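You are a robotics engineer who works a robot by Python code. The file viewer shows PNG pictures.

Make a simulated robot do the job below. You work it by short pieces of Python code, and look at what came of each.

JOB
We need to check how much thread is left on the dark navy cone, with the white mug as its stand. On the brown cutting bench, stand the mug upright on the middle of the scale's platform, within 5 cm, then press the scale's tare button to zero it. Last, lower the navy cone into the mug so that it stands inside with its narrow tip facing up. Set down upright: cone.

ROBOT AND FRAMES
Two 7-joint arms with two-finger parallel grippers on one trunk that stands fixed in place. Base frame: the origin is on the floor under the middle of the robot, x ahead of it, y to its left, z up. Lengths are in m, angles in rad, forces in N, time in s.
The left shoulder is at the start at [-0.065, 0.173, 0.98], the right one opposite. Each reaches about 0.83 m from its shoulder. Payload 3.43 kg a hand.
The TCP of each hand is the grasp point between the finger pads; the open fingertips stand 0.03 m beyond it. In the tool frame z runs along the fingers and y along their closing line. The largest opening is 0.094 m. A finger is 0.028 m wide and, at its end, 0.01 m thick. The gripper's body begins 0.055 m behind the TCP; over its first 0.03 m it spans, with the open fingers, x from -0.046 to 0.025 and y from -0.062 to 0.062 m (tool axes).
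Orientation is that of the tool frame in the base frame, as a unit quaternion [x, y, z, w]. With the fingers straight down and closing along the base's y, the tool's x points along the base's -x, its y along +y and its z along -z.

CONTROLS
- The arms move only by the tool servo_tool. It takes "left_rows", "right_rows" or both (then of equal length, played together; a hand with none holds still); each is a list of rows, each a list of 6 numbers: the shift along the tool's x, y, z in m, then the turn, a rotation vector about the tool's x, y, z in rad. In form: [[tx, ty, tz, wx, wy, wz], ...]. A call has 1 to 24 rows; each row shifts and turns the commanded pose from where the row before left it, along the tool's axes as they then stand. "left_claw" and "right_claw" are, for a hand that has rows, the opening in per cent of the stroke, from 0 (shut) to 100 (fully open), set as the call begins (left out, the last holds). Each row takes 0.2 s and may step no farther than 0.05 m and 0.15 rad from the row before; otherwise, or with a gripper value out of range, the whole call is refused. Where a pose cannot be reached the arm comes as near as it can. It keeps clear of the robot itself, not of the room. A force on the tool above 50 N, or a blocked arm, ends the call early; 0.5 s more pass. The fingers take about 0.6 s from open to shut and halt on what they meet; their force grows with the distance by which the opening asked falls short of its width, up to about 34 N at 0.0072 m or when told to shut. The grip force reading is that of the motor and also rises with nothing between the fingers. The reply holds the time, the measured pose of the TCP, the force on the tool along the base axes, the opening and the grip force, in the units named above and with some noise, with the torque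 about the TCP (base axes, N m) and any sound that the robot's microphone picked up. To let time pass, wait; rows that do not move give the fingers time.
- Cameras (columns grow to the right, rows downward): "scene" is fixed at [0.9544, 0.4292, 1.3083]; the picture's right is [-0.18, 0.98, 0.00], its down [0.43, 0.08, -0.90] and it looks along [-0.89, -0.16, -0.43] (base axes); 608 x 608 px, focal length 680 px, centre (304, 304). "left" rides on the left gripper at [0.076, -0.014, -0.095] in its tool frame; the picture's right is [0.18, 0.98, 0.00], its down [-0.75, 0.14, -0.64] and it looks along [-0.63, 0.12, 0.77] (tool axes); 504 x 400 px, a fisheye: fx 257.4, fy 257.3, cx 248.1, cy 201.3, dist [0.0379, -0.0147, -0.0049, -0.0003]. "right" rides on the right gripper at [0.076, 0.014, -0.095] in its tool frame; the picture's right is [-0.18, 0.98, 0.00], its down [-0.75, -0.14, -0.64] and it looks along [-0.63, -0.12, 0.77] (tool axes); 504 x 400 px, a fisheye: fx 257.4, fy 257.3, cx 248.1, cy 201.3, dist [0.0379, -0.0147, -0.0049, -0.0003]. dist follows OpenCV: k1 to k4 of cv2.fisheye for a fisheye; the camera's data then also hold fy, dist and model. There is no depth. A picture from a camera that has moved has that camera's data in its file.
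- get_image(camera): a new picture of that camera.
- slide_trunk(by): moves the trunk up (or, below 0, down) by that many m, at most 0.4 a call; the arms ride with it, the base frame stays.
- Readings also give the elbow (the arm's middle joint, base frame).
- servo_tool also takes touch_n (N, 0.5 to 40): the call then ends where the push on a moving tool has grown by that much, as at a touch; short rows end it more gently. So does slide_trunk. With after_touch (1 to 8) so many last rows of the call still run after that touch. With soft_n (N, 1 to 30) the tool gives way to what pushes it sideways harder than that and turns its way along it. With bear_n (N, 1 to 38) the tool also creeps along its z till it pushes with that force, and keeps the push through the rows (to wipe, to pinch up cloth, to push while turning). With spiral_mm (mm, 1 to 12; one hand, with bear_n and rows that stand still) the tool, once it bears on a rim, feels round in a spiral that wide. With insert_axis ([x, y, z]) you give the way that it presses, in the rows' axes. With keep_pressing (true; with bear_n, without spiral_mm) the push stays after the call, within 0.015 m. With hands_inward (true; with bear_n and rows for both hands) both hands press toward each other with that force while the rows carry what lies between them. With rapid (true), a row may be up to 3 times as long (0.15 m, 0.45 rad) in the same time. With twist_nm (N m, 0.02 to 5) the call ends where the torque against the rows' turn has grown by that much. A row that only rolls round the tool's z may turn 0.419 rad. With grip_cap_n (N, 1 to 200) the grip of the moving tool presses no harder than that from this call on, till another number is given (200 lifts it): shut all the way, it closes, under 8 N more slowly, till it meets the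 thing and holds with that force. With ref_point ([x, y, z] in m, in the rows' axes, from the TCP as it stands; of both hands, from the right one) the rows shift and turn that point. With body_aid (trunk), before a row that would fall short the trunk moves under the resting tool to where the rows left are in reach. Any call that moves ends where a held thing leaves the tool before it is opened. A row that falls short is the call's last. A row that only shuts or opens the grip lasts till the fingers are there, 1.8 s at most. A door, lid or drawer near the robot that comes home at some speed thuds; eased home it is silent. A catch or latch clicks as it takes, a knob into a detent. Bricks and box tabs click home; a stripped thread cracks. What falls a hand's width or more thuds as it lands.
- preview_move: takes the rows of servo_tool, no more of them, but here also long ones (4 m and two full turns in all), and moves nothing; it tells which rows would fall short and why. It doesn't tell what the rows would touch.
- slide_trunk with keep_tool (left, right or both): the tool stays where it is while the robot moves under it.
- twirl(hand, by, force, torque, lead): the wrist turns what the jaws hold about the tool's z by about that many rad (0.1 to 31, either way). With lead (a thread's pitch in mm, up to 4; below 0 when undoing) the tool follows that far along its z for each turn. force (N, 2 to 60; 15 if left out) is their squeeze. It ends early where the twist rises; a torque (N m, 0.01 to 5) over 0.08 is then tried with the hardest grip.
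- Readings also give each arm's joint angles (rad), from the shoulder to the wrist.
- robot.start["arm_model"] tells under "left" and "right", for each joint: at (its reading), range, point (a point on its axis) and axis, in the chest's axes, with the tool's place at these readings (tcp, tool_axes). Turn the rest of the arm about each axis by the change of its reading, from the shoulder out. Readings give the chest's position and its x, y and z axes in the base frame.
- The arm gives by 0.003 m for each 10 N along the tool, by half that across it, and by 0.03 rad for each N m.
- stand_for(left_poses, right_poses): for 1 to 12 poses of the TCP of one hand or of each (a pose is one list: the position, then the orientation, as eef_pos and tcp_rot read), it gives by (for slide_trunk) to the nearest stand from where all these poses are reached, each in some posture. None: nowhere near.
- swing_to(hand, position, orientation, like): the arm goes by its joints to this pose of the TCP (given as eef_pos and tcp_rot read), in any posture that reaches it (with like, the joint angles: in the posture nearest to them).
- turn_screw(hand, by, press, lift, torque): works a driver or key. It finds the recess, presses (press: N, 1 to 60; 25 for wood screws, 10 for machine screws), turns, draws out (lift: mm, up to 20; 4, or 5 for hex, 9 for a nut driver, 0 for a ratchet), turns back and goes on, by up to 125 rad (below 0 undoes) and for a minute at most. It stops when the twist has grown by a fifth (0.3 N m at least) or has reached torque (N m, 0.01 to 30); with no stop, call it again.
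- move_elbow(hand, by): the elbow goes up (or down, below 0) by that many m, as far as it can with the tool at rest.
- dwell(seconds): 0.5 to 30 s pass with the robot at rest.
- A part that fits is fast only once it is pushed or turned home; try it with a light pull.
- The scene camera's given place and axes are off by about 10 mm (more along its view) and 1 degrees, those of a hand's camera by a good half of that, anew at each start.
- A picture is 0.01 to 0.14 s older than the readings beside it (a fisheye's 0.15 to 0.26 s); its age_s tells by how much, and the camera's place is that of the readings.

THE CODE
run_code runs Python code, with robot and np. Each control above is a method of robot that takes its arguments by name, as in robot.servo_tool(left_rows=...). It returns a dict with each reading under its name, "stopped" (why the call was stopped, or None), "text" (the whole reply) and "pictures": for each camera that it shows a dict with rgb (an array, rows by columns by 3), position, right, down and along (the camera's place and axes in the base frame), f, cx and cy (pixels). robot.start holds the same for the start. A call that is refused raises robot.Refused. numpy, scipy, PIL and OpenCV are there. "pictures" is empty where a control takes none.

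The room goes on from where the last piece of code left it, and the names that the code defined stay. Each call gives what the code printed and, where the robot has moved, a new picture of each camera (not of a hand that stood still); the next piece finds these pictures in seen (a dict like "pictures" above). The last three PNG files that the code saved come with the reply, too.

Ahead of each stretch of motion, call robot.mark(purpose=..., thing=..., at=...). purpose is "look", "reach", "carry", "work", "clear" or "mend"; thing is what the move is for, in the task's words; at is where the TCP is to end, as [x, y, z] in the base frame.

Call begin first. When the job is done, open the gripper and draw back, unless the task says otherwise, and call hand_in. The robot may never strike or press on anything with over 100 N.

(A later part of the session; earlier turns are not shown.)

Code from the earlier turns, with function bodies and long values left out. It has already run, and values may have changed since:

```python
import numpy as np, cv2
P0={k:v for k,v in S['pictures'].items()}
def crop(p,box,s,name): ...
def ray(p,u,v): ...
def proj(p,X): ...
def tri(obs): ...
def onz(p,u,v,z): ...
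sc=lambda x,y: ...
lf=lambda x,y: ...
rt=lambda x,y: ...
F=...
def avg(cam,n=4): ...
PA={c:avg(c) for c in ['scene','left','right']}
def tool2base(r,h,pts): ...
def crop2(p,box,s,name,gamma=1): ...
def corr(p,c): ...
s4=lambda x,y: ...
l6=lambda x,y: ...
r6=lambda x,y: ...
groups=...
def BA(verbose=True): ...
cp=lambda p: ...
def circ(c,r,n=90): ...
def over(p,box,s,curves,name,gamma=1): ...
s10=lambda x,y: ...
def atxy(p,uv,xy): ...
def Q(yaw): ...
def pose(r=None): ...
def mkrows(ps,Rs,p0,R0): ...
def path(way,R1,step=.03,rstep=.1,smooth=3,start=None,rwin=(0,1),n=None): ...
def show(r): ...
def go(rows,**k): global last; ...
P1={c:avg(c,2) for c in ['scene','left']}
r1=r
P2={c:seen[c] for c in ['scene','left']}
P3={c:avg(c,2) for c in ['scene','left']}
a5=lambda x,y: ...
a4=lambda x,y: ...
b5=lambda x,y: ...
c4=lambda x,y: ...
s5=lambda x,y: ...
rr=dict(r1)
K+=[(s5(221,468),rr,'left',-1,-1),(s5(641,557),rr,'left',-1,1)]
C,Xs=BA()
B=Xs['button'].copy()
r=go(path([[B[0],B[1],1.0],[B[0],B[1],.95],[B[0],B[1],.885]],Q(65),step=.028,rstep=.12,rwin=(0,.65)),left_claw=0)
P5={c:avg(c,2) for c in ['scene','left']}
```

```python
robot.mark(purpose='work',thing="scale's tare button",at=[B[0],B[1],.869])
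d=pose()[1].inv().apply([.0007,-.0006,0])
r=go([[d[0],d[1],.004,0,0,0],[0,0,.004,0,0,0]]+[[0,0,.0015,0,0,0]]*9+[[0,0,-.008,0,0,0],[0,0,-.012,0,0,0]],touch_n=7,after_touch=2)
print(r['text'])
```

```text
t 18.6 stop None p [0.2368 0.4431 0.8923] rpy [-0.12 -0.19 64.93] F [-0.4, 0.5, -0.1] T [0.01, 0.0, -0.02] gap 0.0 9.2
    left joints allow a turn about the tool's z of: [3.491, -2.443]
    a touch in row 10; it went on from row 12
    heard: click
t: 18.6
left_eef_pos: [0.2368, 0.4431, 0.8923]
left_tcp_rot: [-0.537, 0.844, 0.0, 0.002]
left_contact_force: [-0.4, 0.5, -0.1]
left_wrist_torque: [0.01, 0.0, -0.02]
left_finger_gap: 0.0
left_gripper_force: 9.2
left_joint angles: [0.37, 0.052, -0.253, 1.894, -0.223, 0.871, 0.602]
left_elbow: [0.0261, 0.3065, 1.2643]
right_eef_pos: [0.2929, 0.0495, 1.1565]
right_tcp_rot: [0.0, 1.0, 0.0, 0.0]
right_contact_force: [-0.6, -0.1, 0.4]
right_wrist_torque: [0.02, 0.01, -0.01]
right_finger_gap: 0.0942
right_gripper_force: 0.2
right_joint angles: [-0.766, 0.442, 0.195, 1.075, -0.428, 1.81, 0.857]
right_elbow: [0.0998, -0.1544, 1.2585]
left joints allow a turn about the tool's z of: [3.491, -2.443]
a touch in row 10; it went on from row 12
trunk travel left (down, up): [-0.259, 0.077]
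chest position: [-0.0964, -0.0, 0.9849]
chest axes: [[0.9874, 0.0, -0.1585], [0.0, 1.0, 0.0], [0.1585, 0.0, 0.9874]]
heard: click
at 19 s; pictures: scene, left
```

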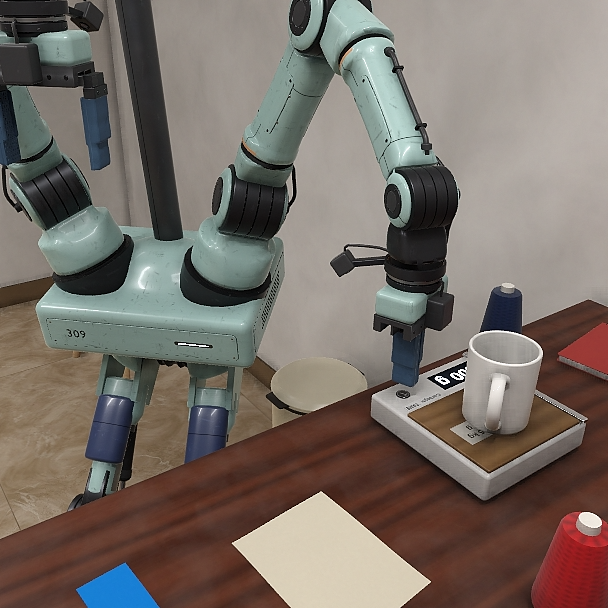

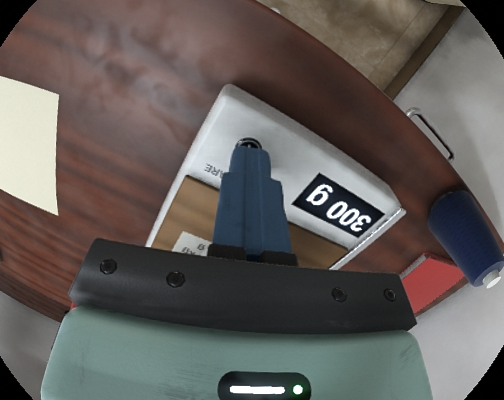

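```python
last=r=robot.dwell(seconds=1.5);show(r)
P6={c:avg(c,2) for c in ['scene','left']}
for c in P6:P6[c]['name']=c
r6_=r
crop2(P6['left'],(150,60,504,320),4,'a.png',.7)
```

```text
t 20.1 stop None p [0.2365 0.443  0.8918] rpy [-0.16 -0.04 64.93] F [-0.7, -0.2, 0.7] T [0.02, 0.02, 0.0] gap 0.0 9.4
at 20 s; pictures: scene, a.png
```

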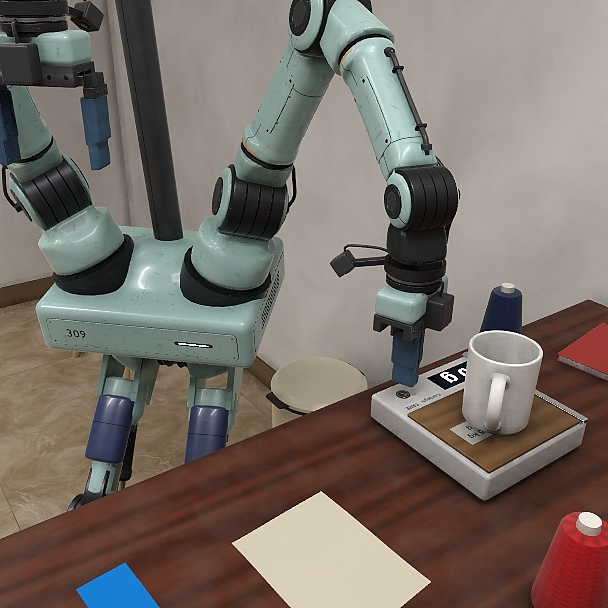

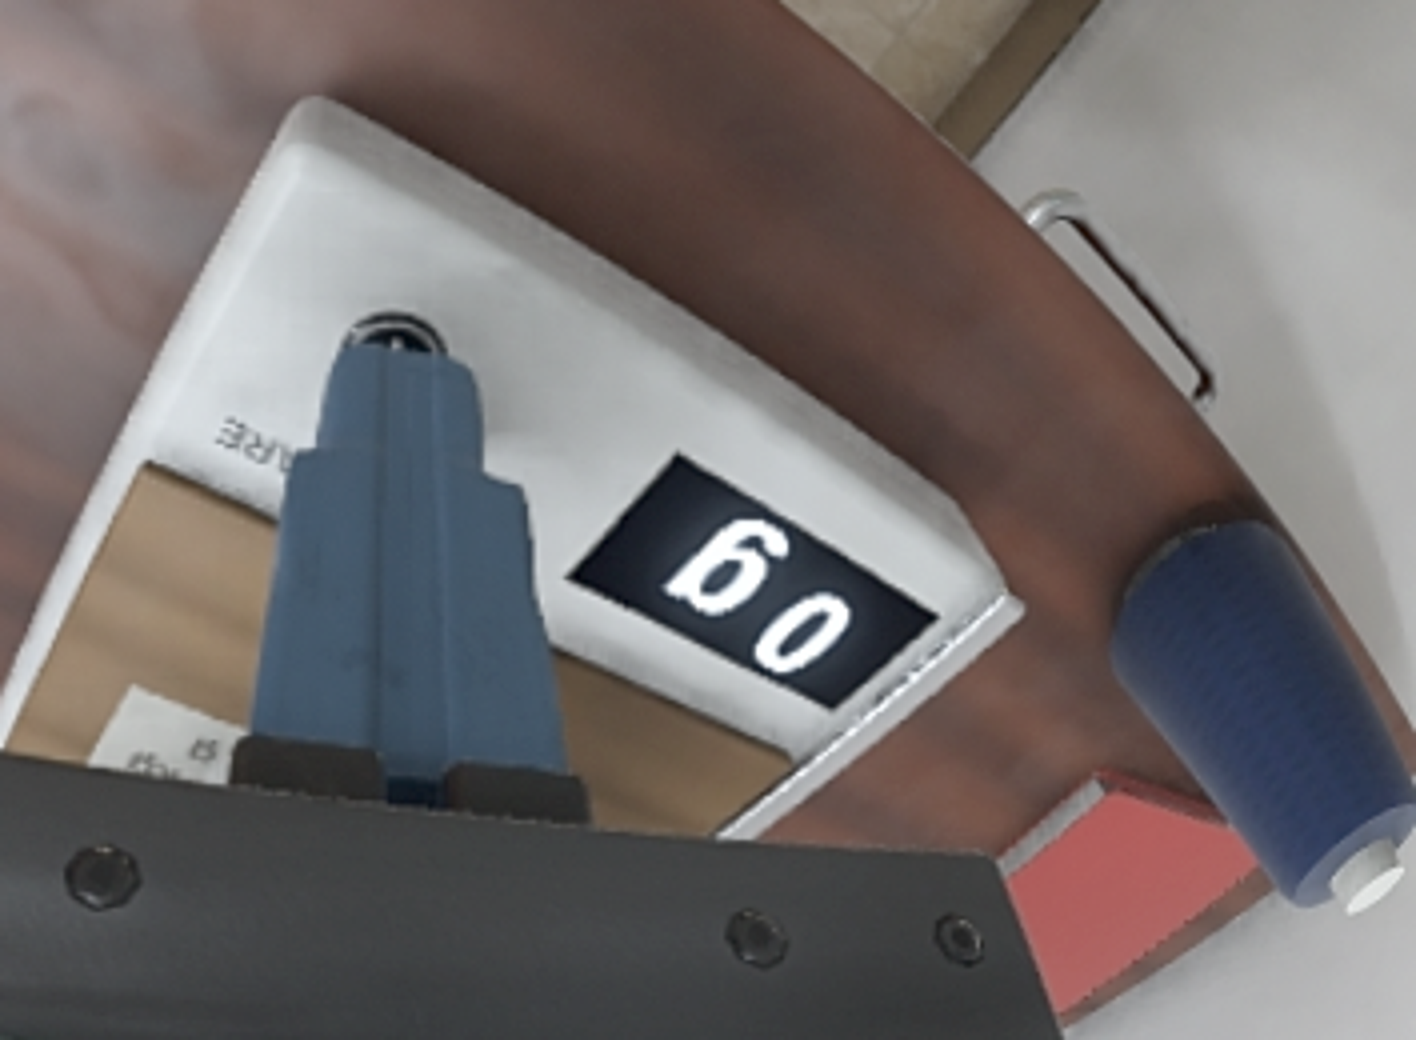

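```python
d4=lambda x,y:(P6['left'],150+x/4-.5,60+y/4-.5)
F['disp1']+=[d4(678,452)];F['disp2']+=[d4(564,578)];F['lab1']+=[d4(132,684)]
F['disp3']=[d4(834,710),c4(1346,52),lf(851,154)]
F['tip']=[d4(1376,889),(P0['scene'],*s10(481,155))]
C,Xs=BA()
T=Xs['tip']
def cone(T,dz=0): return [circ(T,.0095,30),circ(T-[0,0,.010],.0215,50),circ(T-[0,0,.100],.0325)]
over(P6['left'],(400,170,504,310),8,cone(T),'a.png',.6)
over(PA['scene'],(460,270,550,370),10,cone(T),'b.png',.55)
```

```text
K scene left [ 1.9 -0.6]
K scene left [-0.5 -0.6]
K scene right [-0.2  0.3]
K left left [2.3 0.8]
K left left [-0.4  0.2]
K left left [-0.3 -0.1]
K right right [-0.1 -0.4]
K right right [0.7 0.4]
K right right [-0.5 -0.3]
K scene left [1.  0.4]
K scene left [-0.5 -0.3]
paperL [0.4755 0.2849 0.7991] [[-0.0, -0.1], [0.3, -0.2], [-0.1, 0.1], [0.2, 0.8], [-0.3, -0.4]]
paperR [0.4882 0.4825 0.8   ] [[-0.0, 0.2], [0.3, -0.2], [-0.4, -0.3]]
paperB [0.5811 0.4059 0.7993] [[0.5, -0.0], [-0.1, -0.0], [-0.0, 0.2], [-0.2, -0.1]]
button [0.2365 0.4422 0.8412] [[0.0, 0.5], [0.1, 0.4], [0.2, 0.3], [0.1, -0.2], [0.0, -0.1], [-0.2, -0.1]]
plat_nr [0.2816 0.4494 0.8447] [[0.1, -0.5], [-0.2, 0.1], [0.2, 0.2]]
plat_fr [0.3715 0.5384 0.8449] [[-0.1, -0.4], [0.6, -0.1], [1.2, 0.4], [0.2, 1.3], [-1.4, -0.7]]
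plat_nl [0.1714 0.5602 0.845 ] [[-0.8, -0.5], [-0.0, -0.8], [0.1, 1.0]]
plat_fl [0.2615 0.6491 0.8448] [[0.2, -1.0], [-0.5, 0.3]]
lab1 [0.306  0.4979 0.8458] [[-0.5, 0.1], [-0.1, 0.4], [0.0, 0.1], [0.5, 0.2], [-0.3, -1.5], [0.1, 0.5], [0.1, -0.0]]
lab2 [0.3306 0.5226 0.8463] [[0.2, 0.1], [-0.4, -0.0], [-0.4, -0.0], [0.5, 0.6], [-0.4, -1.1]]
lab3 [0.2811 0.5721 0.8457] [[-0.1, 0.6], [-0.1, -0.1], [0.3, -0.1]]
lab4 [0.2565 0.547  0.8457] [[-0.0, 0.6], [-0.4, -0.3], [-0.1, -0.5], [0.4, 0.1]]
disp1 [0.1925 0.4713 0.8414] [[-0.1, 0.2], [-0.4, -0.2], [0.1, 0.3]]
disp2 [0.2166 0.4942 0.8415] [[0.9, -0.1], [-0.3, 0.6], [0.6, -0.3], [-0.1, -0.2], [-0.2, -0.5]]
rim [0.3392 0.34   0.8924] [[-0.0, 0.0], [-0.1, 0.2], [0.1, -0.2]]
corner [0.5415 0.021  0.7994] [[-0.1, 0.0], [0.1, -0.0]]
tape1 [0.5555 0.1571 0.7993] [[-0.0, -0.1], [0.1, 0.2]]
tape2 [0.5177 0.1891 0.7994] [[-0.1, -0.1], [0.2, 0.1]]
dot1 [ 0.3973 -0.4829  0.0002] [[0.2, -0.0], [-0.2, 0.1]]
dot2 [ 0.3952 -0.8019  0.0001] [[0.1, -0.1], [-0.1, 0.1]]
paperT [0.3842 0.3616 0.7997] [[0.4, 0.4], [-0.4, -0.4]]
disp3 [0.1616 0.5485 0.8422] [[-0.1, 0.0], [-0.0, 0.0], [0.1, -0.3]]
tip [0.0324 0.5792 0.9125] [[-0.1, -0.0], [0.0, -0.1]]
{'scene': array([ 0.0062, -0.0032, -0.0143, -0.0077,  0.009 , -0.0079]), 'left': array([ 0.0006, -0.0004, -0.0044,  0.0018, -0.0016, -0.0021]), 'right': array([ 0.0019, -0.0027,  0.0013, -0.0097, -0.0001, -0.0034])} [0.0134 0.7994 0.8454]
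at 20 s; pictures: a.png, b.png
```

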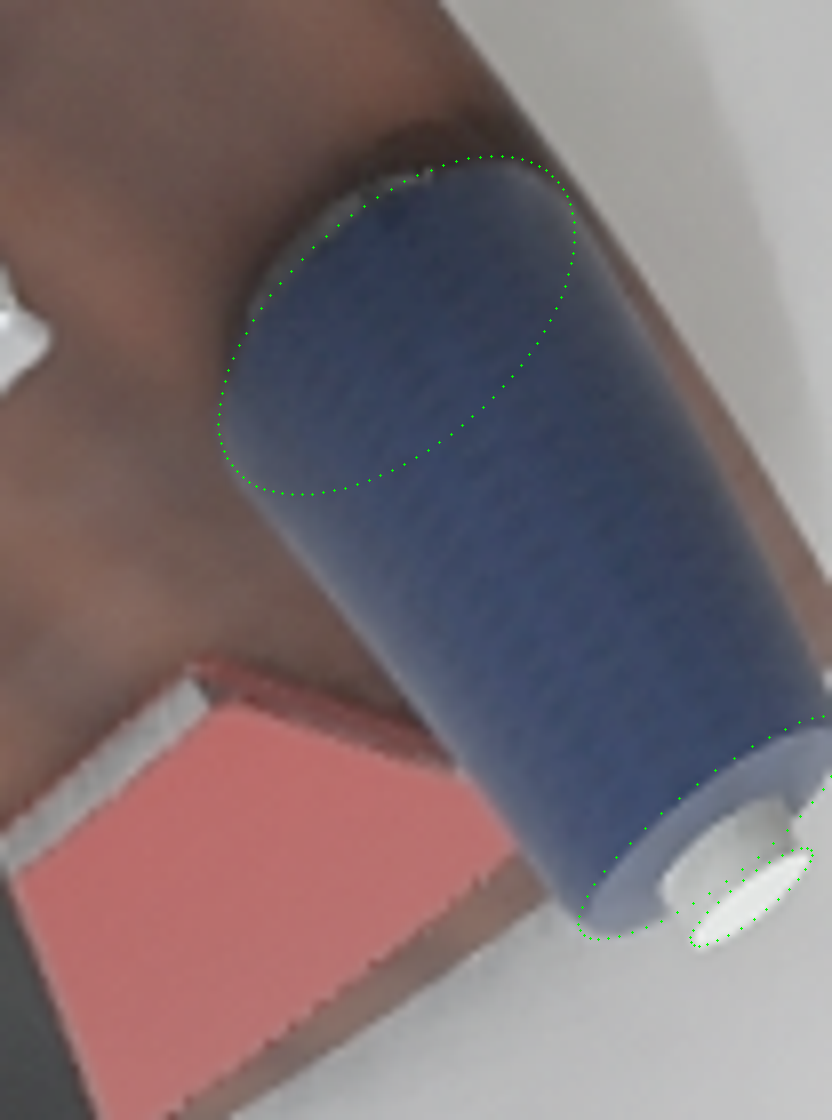

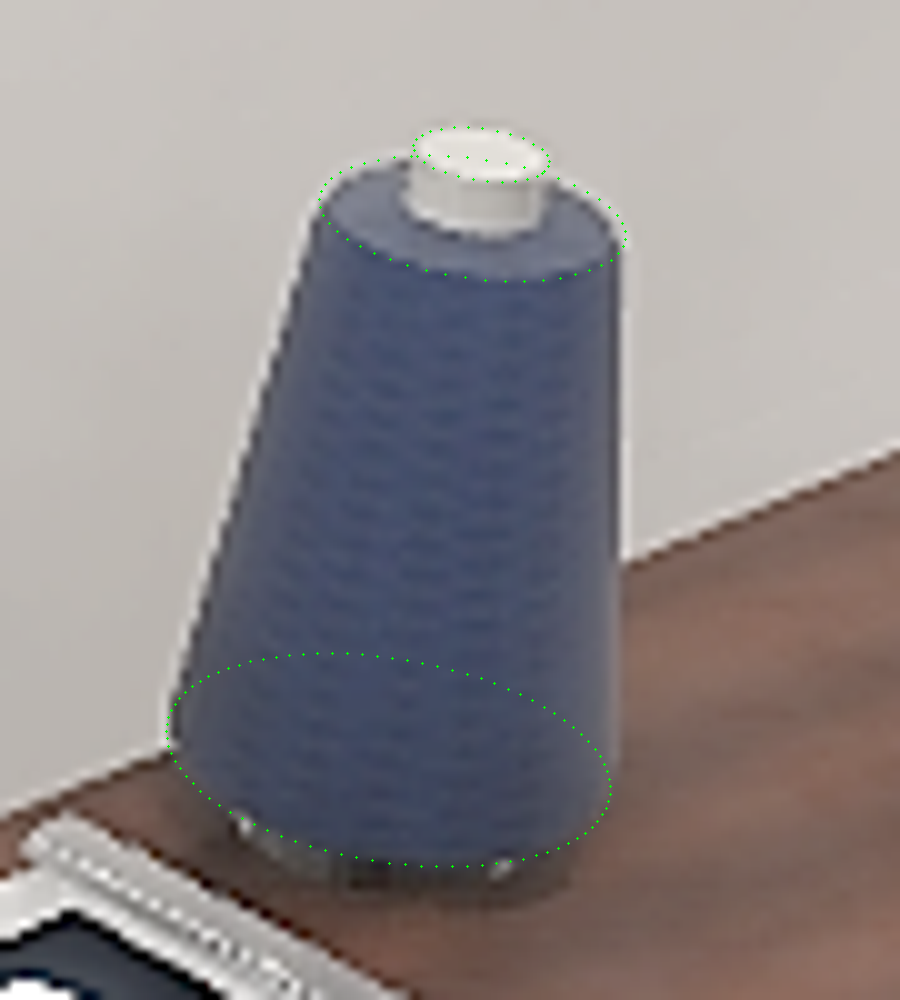

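```python
robot.mark(purpose='reach',thing='dark navy cone',at=[.0324,.5795,.9225])
r=go(path([[.2365,.443,.975],[.0324,.5795,.995],[.0324,.5795,.955]],Q(65),step=.03),left_claw=70)
last=r=robot.dwell(seconds=.5);show(r)
def snap():
    PP={c:avg(c,3) for c in ['scene','left']}
    for c in PP:PP[c]['name']=c
    return PP
P7=snap();r7=r
over(P7['left'],(160,50,350,230),6,cone(T),'a.png',.6)
over(P7['scene'],(450,200,580,350),7,cone(T),'b.png',.6)
```

```text
t 23.4 stop None p [0.0315 0.5794 0.955 ] rpy [-0.16 -0.04 64.93] F [-0.3, -1.0, 0.1] T [-0.03, -0.01, 0.03] gap 0.0661 0.1
    left joints allow a turn about the tool's z of: [2.793, -3.142]
t 23.9 stop None p [0.0315 0.5791 0.955 ] rpy [ 0.    0.   64.93] F [-0.4, -0.1, -0.4] T [-0.01, 0.0, 0.01] gap 0.0661 0.1
at 24 s; pictures: scene, left, a.png, b.png
```

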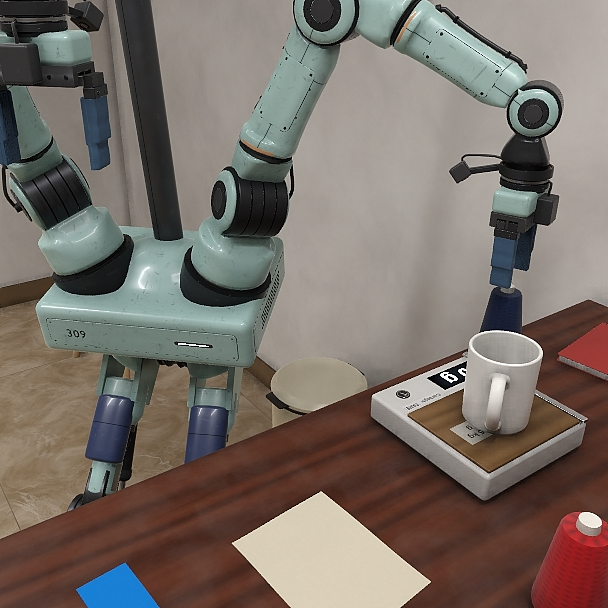

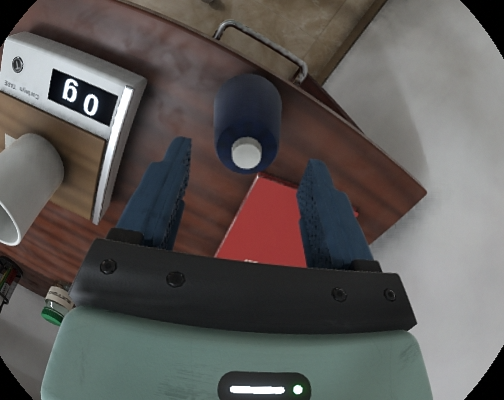

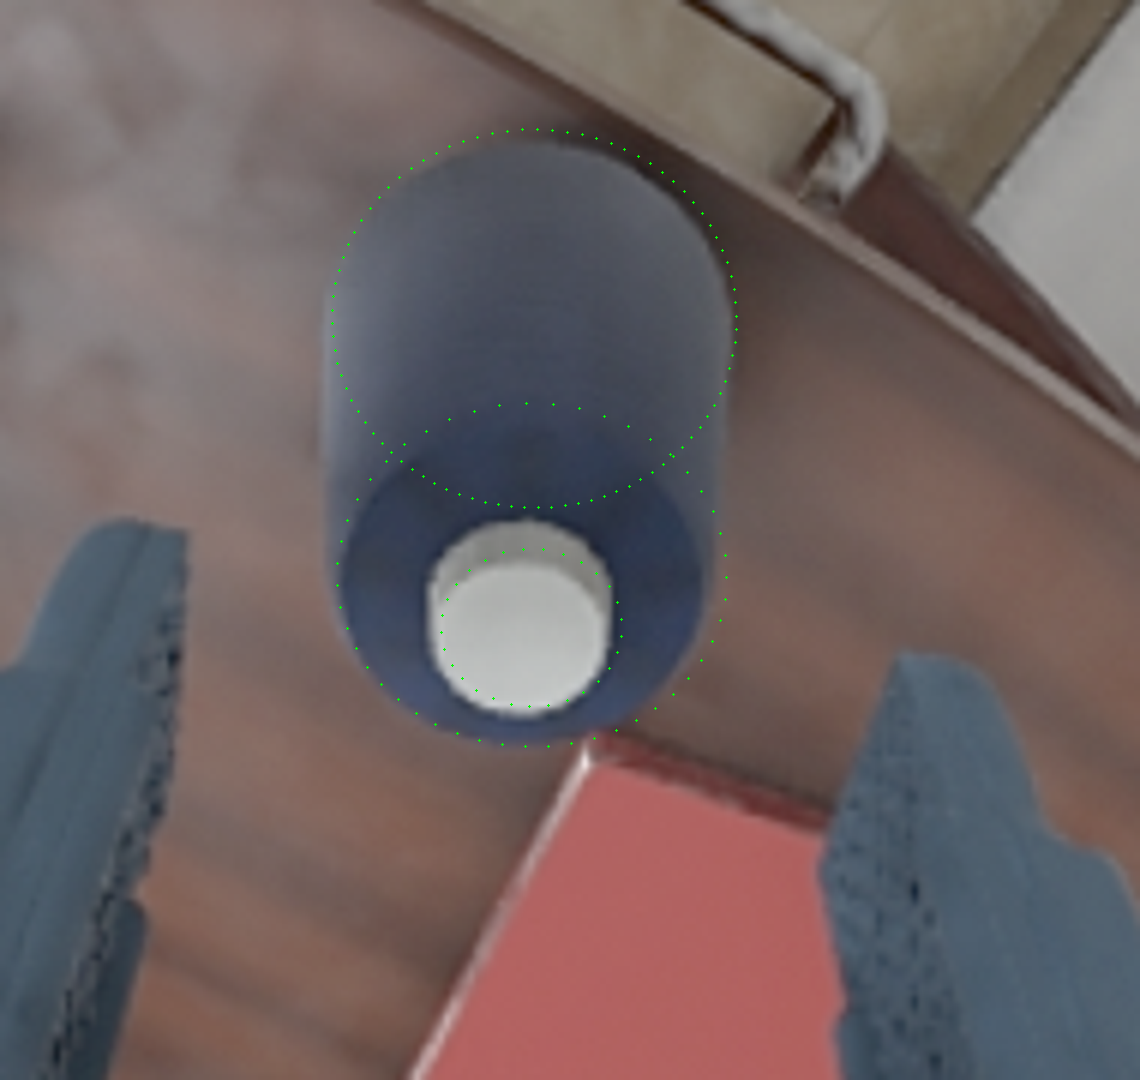

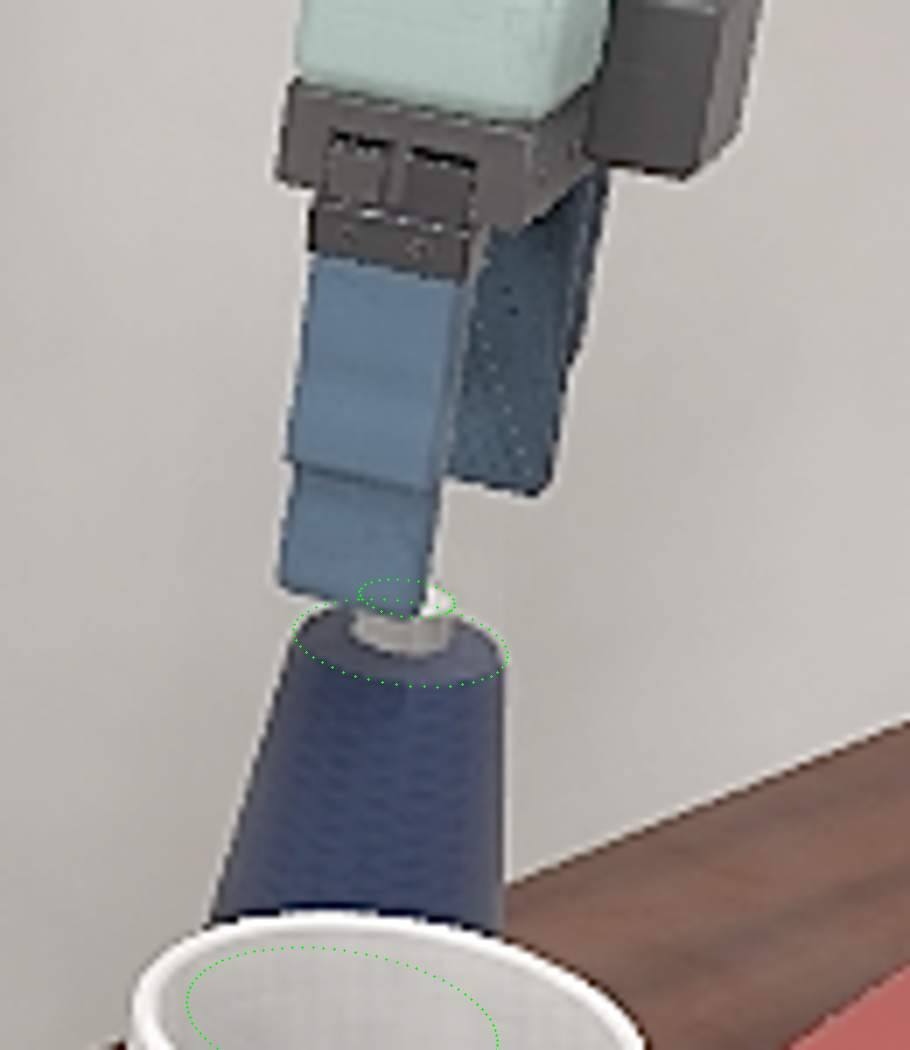

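```python
e6=lambda x,y:(P7['left'],160+x/6-.5,50+y/6-.5)
F['tip']+=[e6(522,638)]
K+=[(e6(189,534),r7,'left',1,-1),(e6(897,654),r7,'left',1,1),(e6(818,872),r7,'left',-1,1)]
C,Xs=BA(False);T=Xs['tip'];print(T)
p7=cp(P7['left'])
for z in (T[2]-.010,):
    a=np.array([onz(p7,*e6(*q)[1:],z) for q in [(341,585),(704,585),(522,748),(522,422)]]);print(a,np.linalg.norm(a[0]-a[1]),np.linalg.norm(a[2]-a[3]))
def cone(T): return [circ(T,.009,30),circ(T-[0,0,.010],.0205,50),circ(T-[0,0,.099],.032)]
ft=[tool2base(r7,'left',[[x,y,.03] for x in np.linspace(-.0134,.0134,9) for y in (-.043,-.033,.033)])]
over(P7['left'],(160,50,350,230),6,cone(T)+ft,'a.png',.6)
over(P7['scene'],(450,200,580,350),7,cone(T)+ft,'b.png',.6)
print(P7['left']['position']-pose()[1].apply([.076,-.014,-.095]))
```

```text
{'scene': array([ 0.0071, -0.0038, -0.0143, -0.0087,  0.0079, -0.0072]), 'left': array([ 0.001 , -0.0013, -0.0039,  0.0015, -0.0023, -0.0022]), 'right': array([ 0.002 , -0.0025,  0.0016, -0.0085, -0.0004, -0.0044])} [0.0133 0.7987 0.8445]
[0.033  0.5791 0.912 ]
[[0.0523 0.5733 0.902 ]
 [0.0136 0.5832 0.902 ]
 [0.0385 0.5994 0.902 ]
 [0.0282 0.5597 0.902 ]] 0.04000193041529369 0.04095771749101597
[0.0328 0.5793 0.9561]
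at 24 s; pictures: a.png, b.png
```

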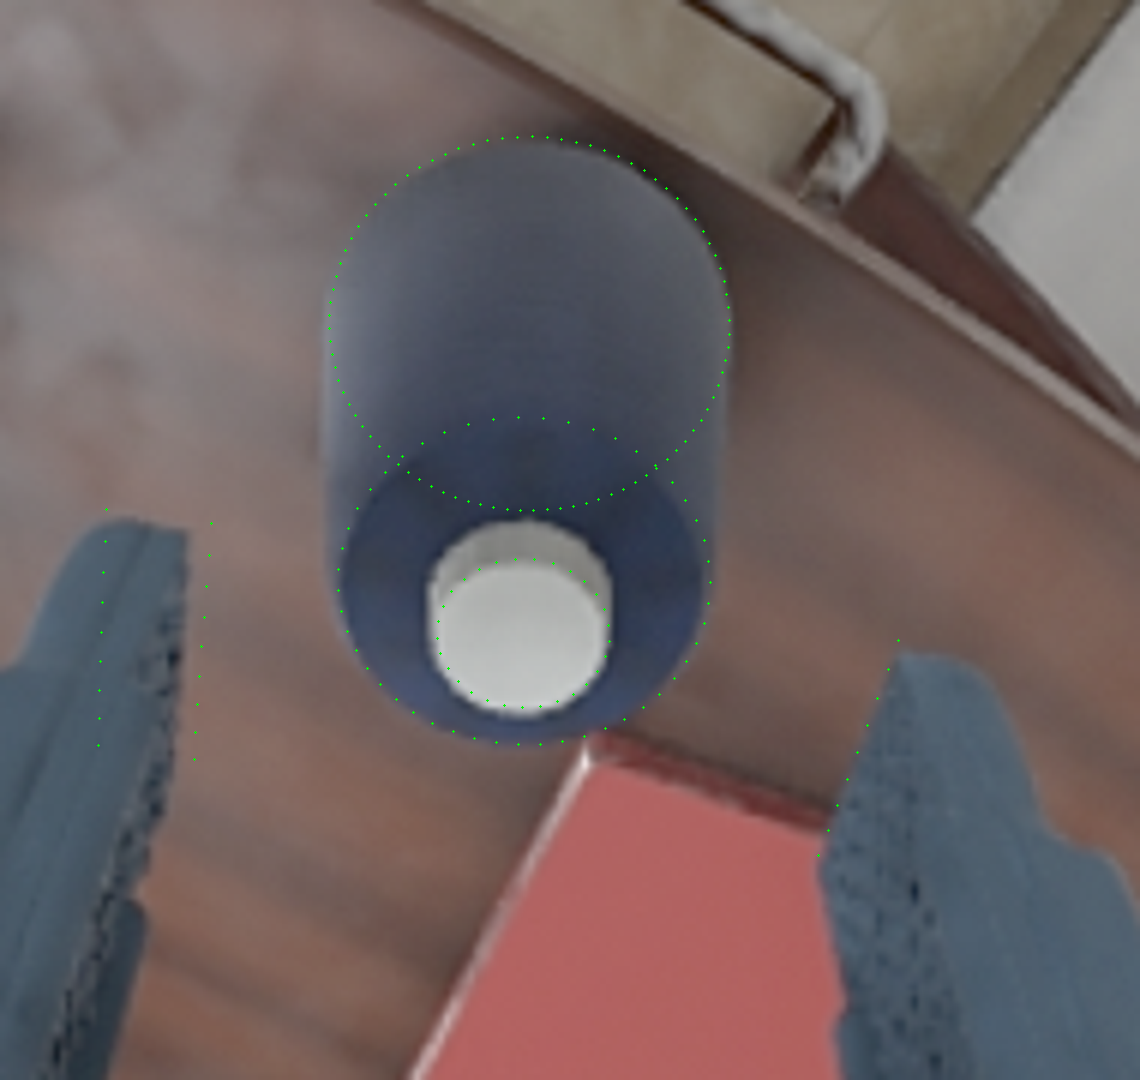

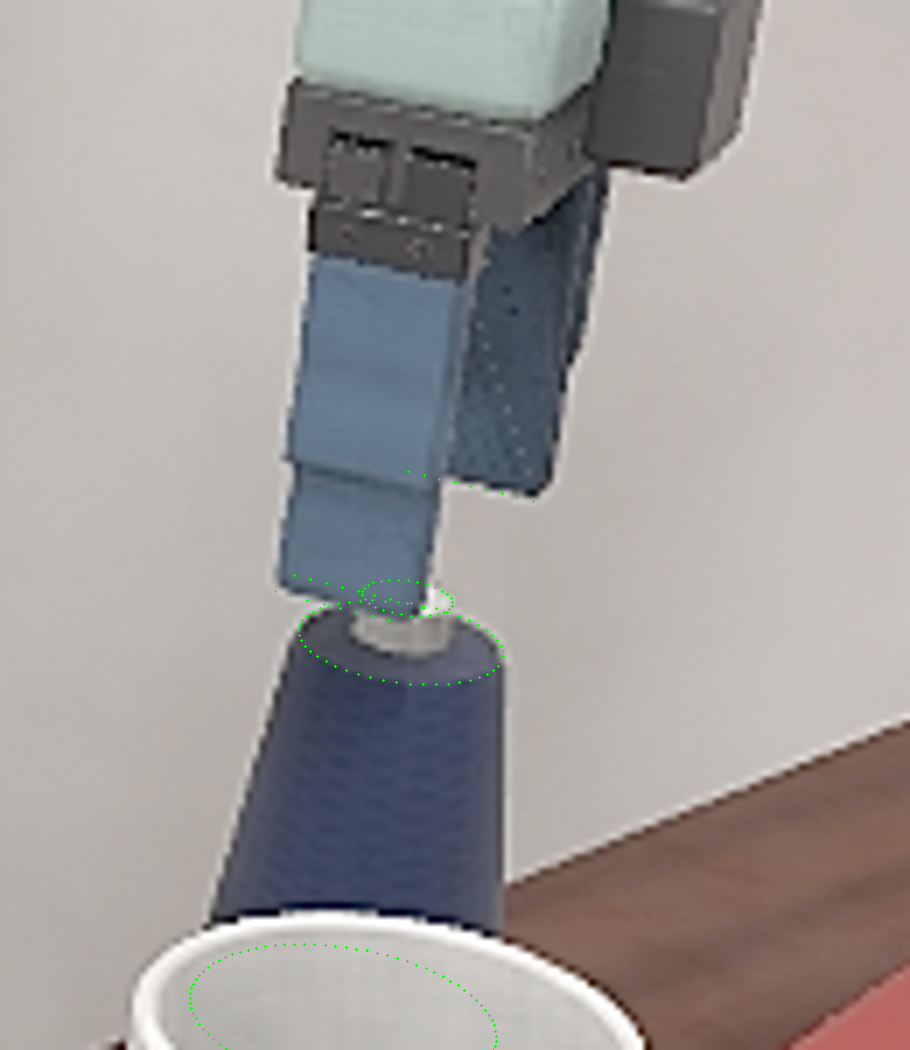

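```python
r=go(path([[.0329,.5793,.922]],Q(65),step=.014,start=(np.array([.032,.5793,.9553]),Q(64.95))))
if not r['stopped']:
    r=go([[0]*6]*2,left_claw=0,grip_cap_n=22)
P8=snap();r8=r
over(P8['left'],(160,50,350,230),6,cone(T),'a.png',.6)
over(P8['scene'],(450,200,580,350),7,cone(T),'b.png',.6)
```

```text
t 25.0 stop None p [0.0316 0.5799 0.9214] rpy [-0.16 -0.04 64.93] F [-0.4, 0.2, 0.6] T [-0.02, -0.04, 0.03] gap 0.0661 0.1
    left joints allow a turn about the tool's z of: [2.618, -3.142]
t 26.6 stop None p [0.0339 0.5785 0.9214] rpy [-0.16 -0.04 64.93] F [-0.6, 0.0, 0.3] T [0.01, 0.01, -0.01] gap 0.0442 20.0
    left joints allow a turn about the tool's z of: [2.618, -3.142]
at 27 s; pictures: scene, left, a.png, b.png
```

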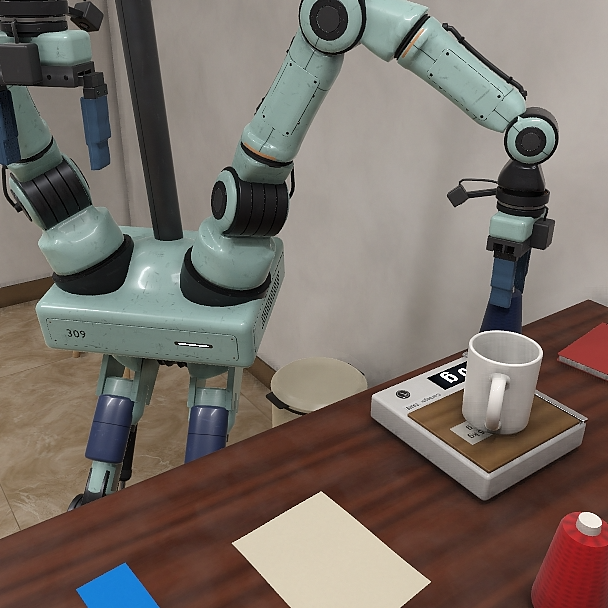

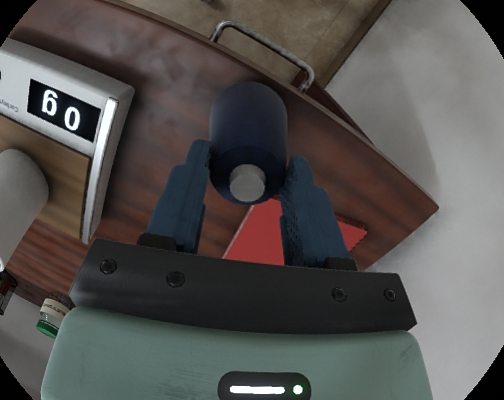

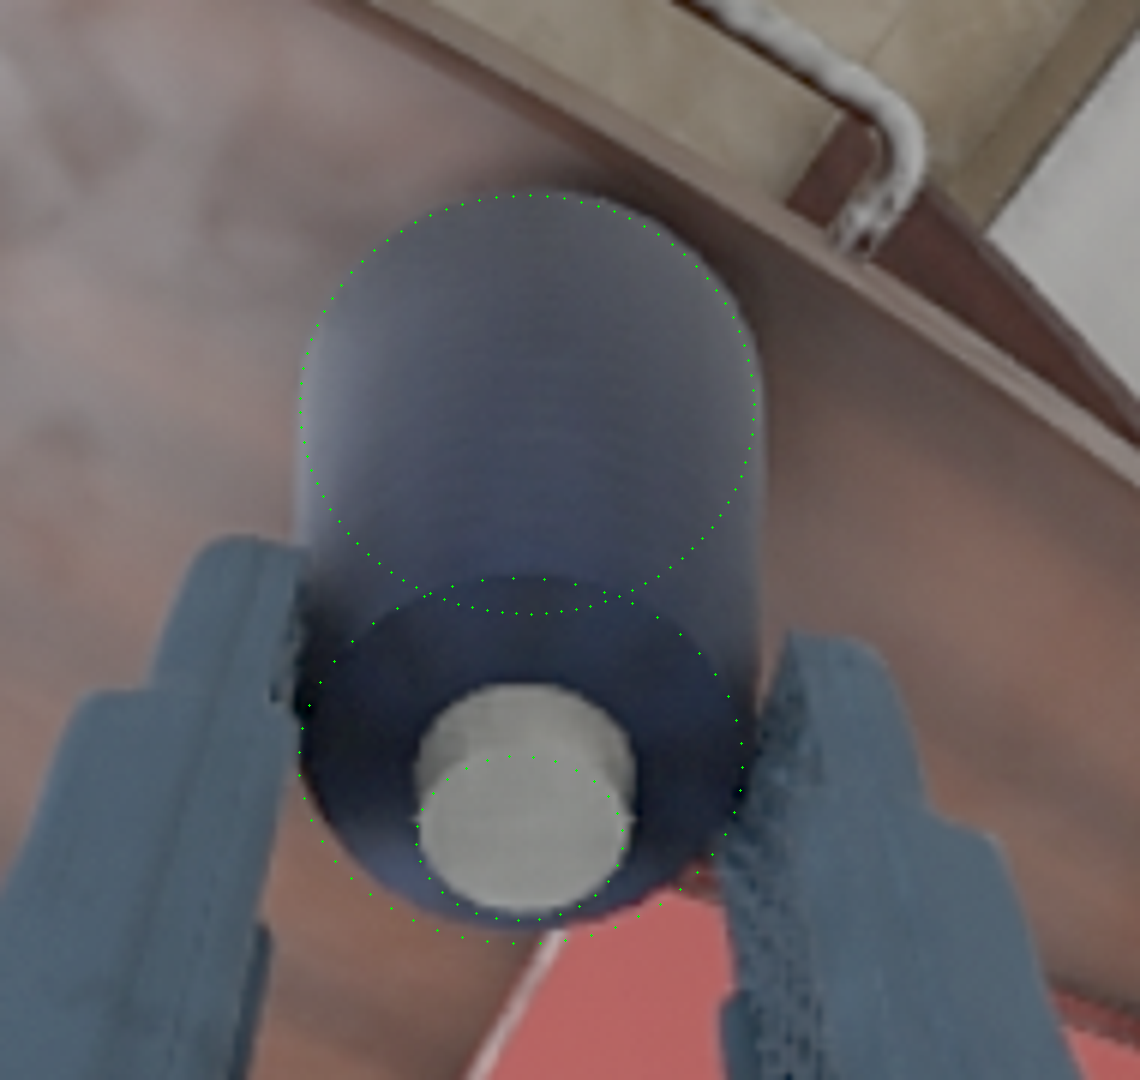

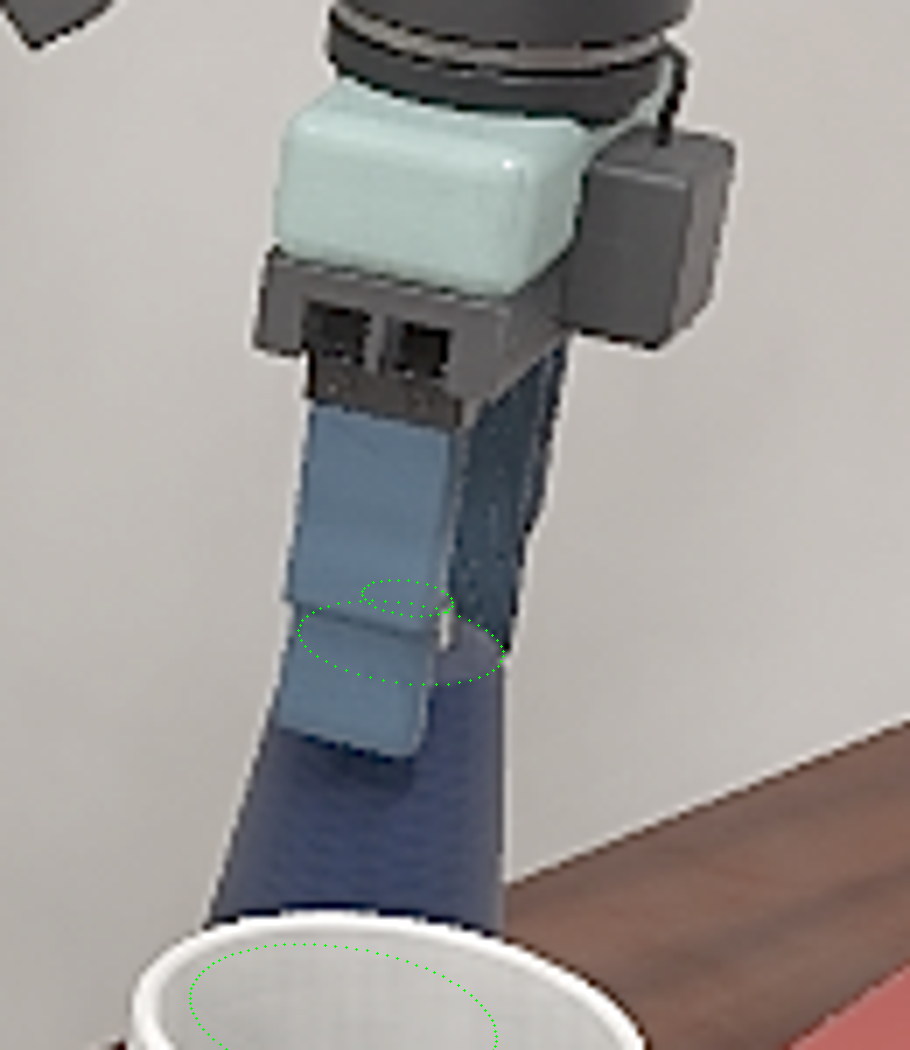

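```python
M=np.array([.2718,.5498])
robot.mark(purpose='carry',thing='dark navy cone',at=[M[0],M[1],.974])
r=go([[0,0,-d,0,0,0] for d in (.004,.008,.012,.012)])
P9=snap();r9=r
T9=T+[0,0,.036]
over(P9['left'],(160,50,350,230),6,cone(T9),'a.png',.6)
```

```text
t 27.9 stop None p [0.033  0.5773 0.958 ] rpy [ 0.    0.   64.93] F [0.5, 0.8, -0.5] T [-0.01, 0.0, 0.0] gap 0.0442 19.9
    left joints allow a turn about the tool's z of: [2.793, -3.142]
at 28 s; pictures: scene, left, a.png
```

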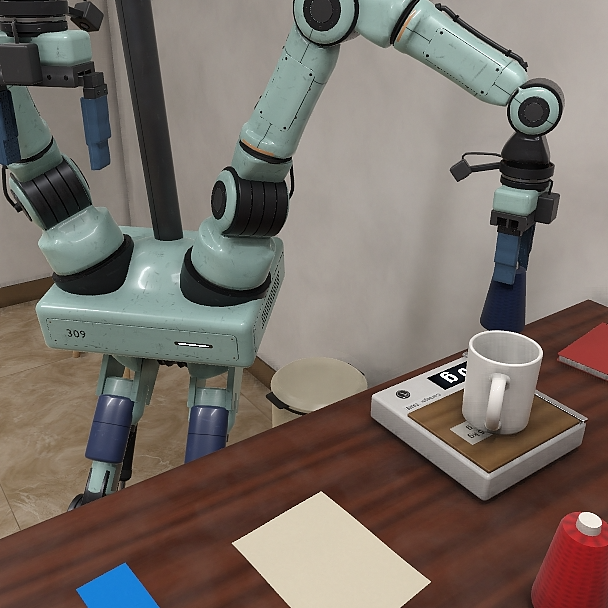

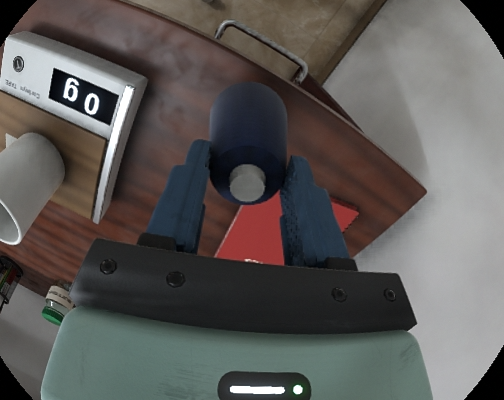

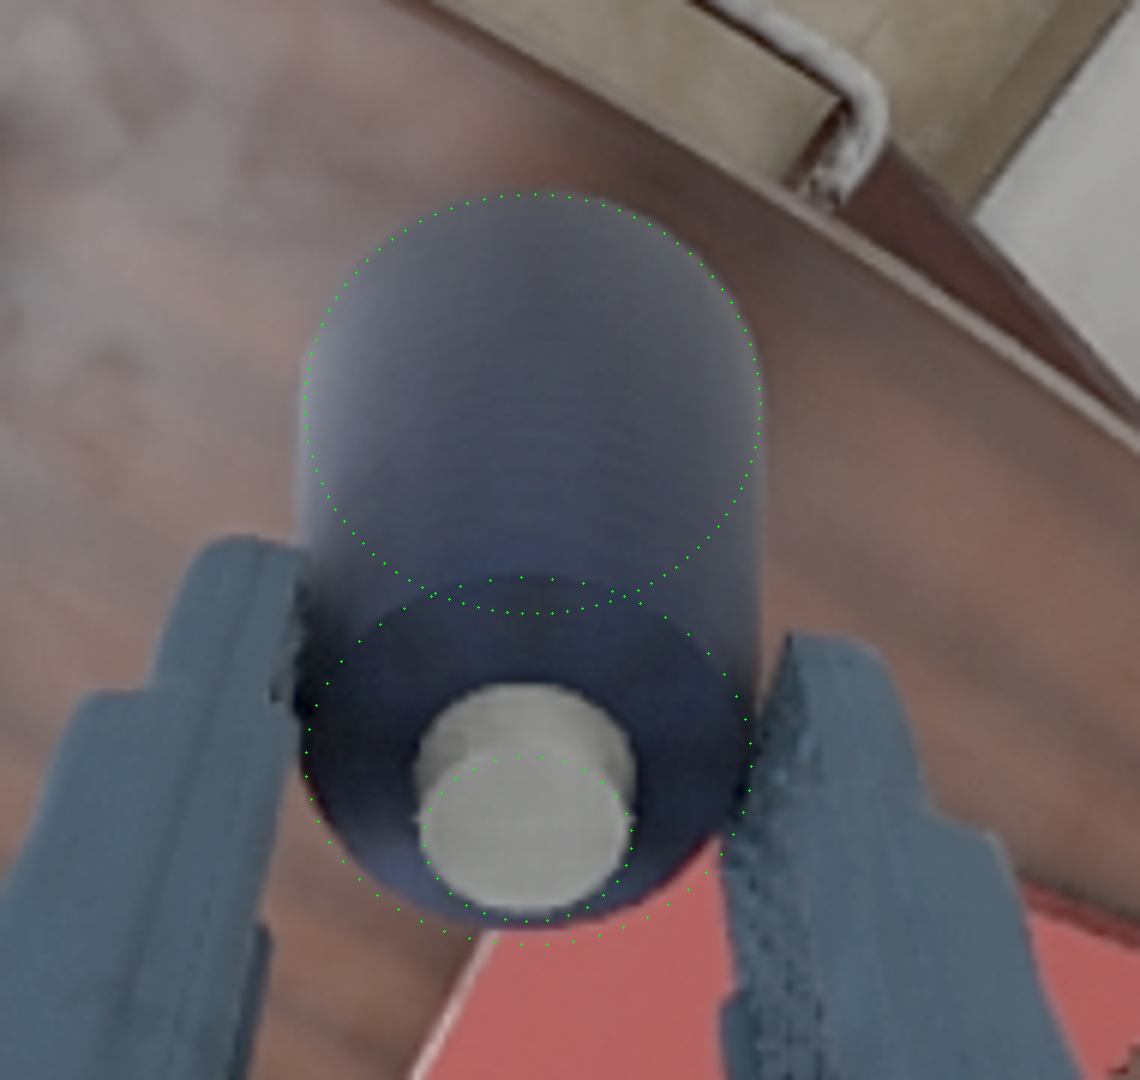

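```python
rows=path([[.05,.577,1.095],[M[0]-.01,M[1],1.098],[M[0],M[1],1.074]],Q(65),step=.028,start=(np.array([.0329,.5791,.958]),Q(64.95)))
print(path.ps)
pv=robot.preview_move(left_rows=rows)['text'];print(pv)
assert 'every row' in pv
r=go(rows)
last=r=robot.dwell(seconds=.5);show(r)
P10=snap();r10=r
tc=P10['left']['position']-pose()[1].apply([.076,-.014,-.095]);print(tc)
T10=tc+[0,0,-.0105]
mug=lambda M:[circ([*M,.9385],.04),circ([*M,.9385],.036)]
over(P10['left'],(170,40,330,210),6,cone(T10)+mug(M),'a.png',.7)
over(P10['scene'],(450,220,580,380),7,cone(T10)+mug(M),'b.png',.7)
```

```text
[[0.0345 0.5789 0.9706]
 [0.0365 0.5787 0.9866]
 [0.0389 0.5784 1.0057]
 [0.0428 0.5779 1.027 ]
 [0.0499 0.577  1.0495]
 [0.0639 0.5752 1.0702]
 [0.0856 0.5724 1.0842]
 [0.1109 0.5692 1.092 ]
 [0.1372 0.5658 1.0957]
 [0.1632 0.5625 1.0966]
 [0.1882 0.5593 1.0966]
 [0.2118 0.5563 1.0962]
 [0.2333 0.5536 1.0949]
 [0.2522 0.5513 1.0923]
 [0.2663 0.5499 1.0853]
 [0.2718 0.5498 1.074 ]]
every row is in reach
t 31.7 stop None p [0.2716 0.5487 1.0747] rpy [-0.16 -0.04 64.93] F [-0.8, -0.1, -0.6] T [0.0, 0.02, 0.04] gap 0.0442 20.2
    left joints allow a turn about the tool's z of: [3.316, -2.793]
t 32.2 stop None p [0.2715 0.549  1.0747] rpy [-0.16 -0.04 64.93] F [0.0, -0.3, -1.1] T [-0.02, 0.0, -0.04] gap 0.0442 20.0
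[0.2726 0.5493 1.0743]
at 32 s; pictures: scene, left, a.png, b.png
```

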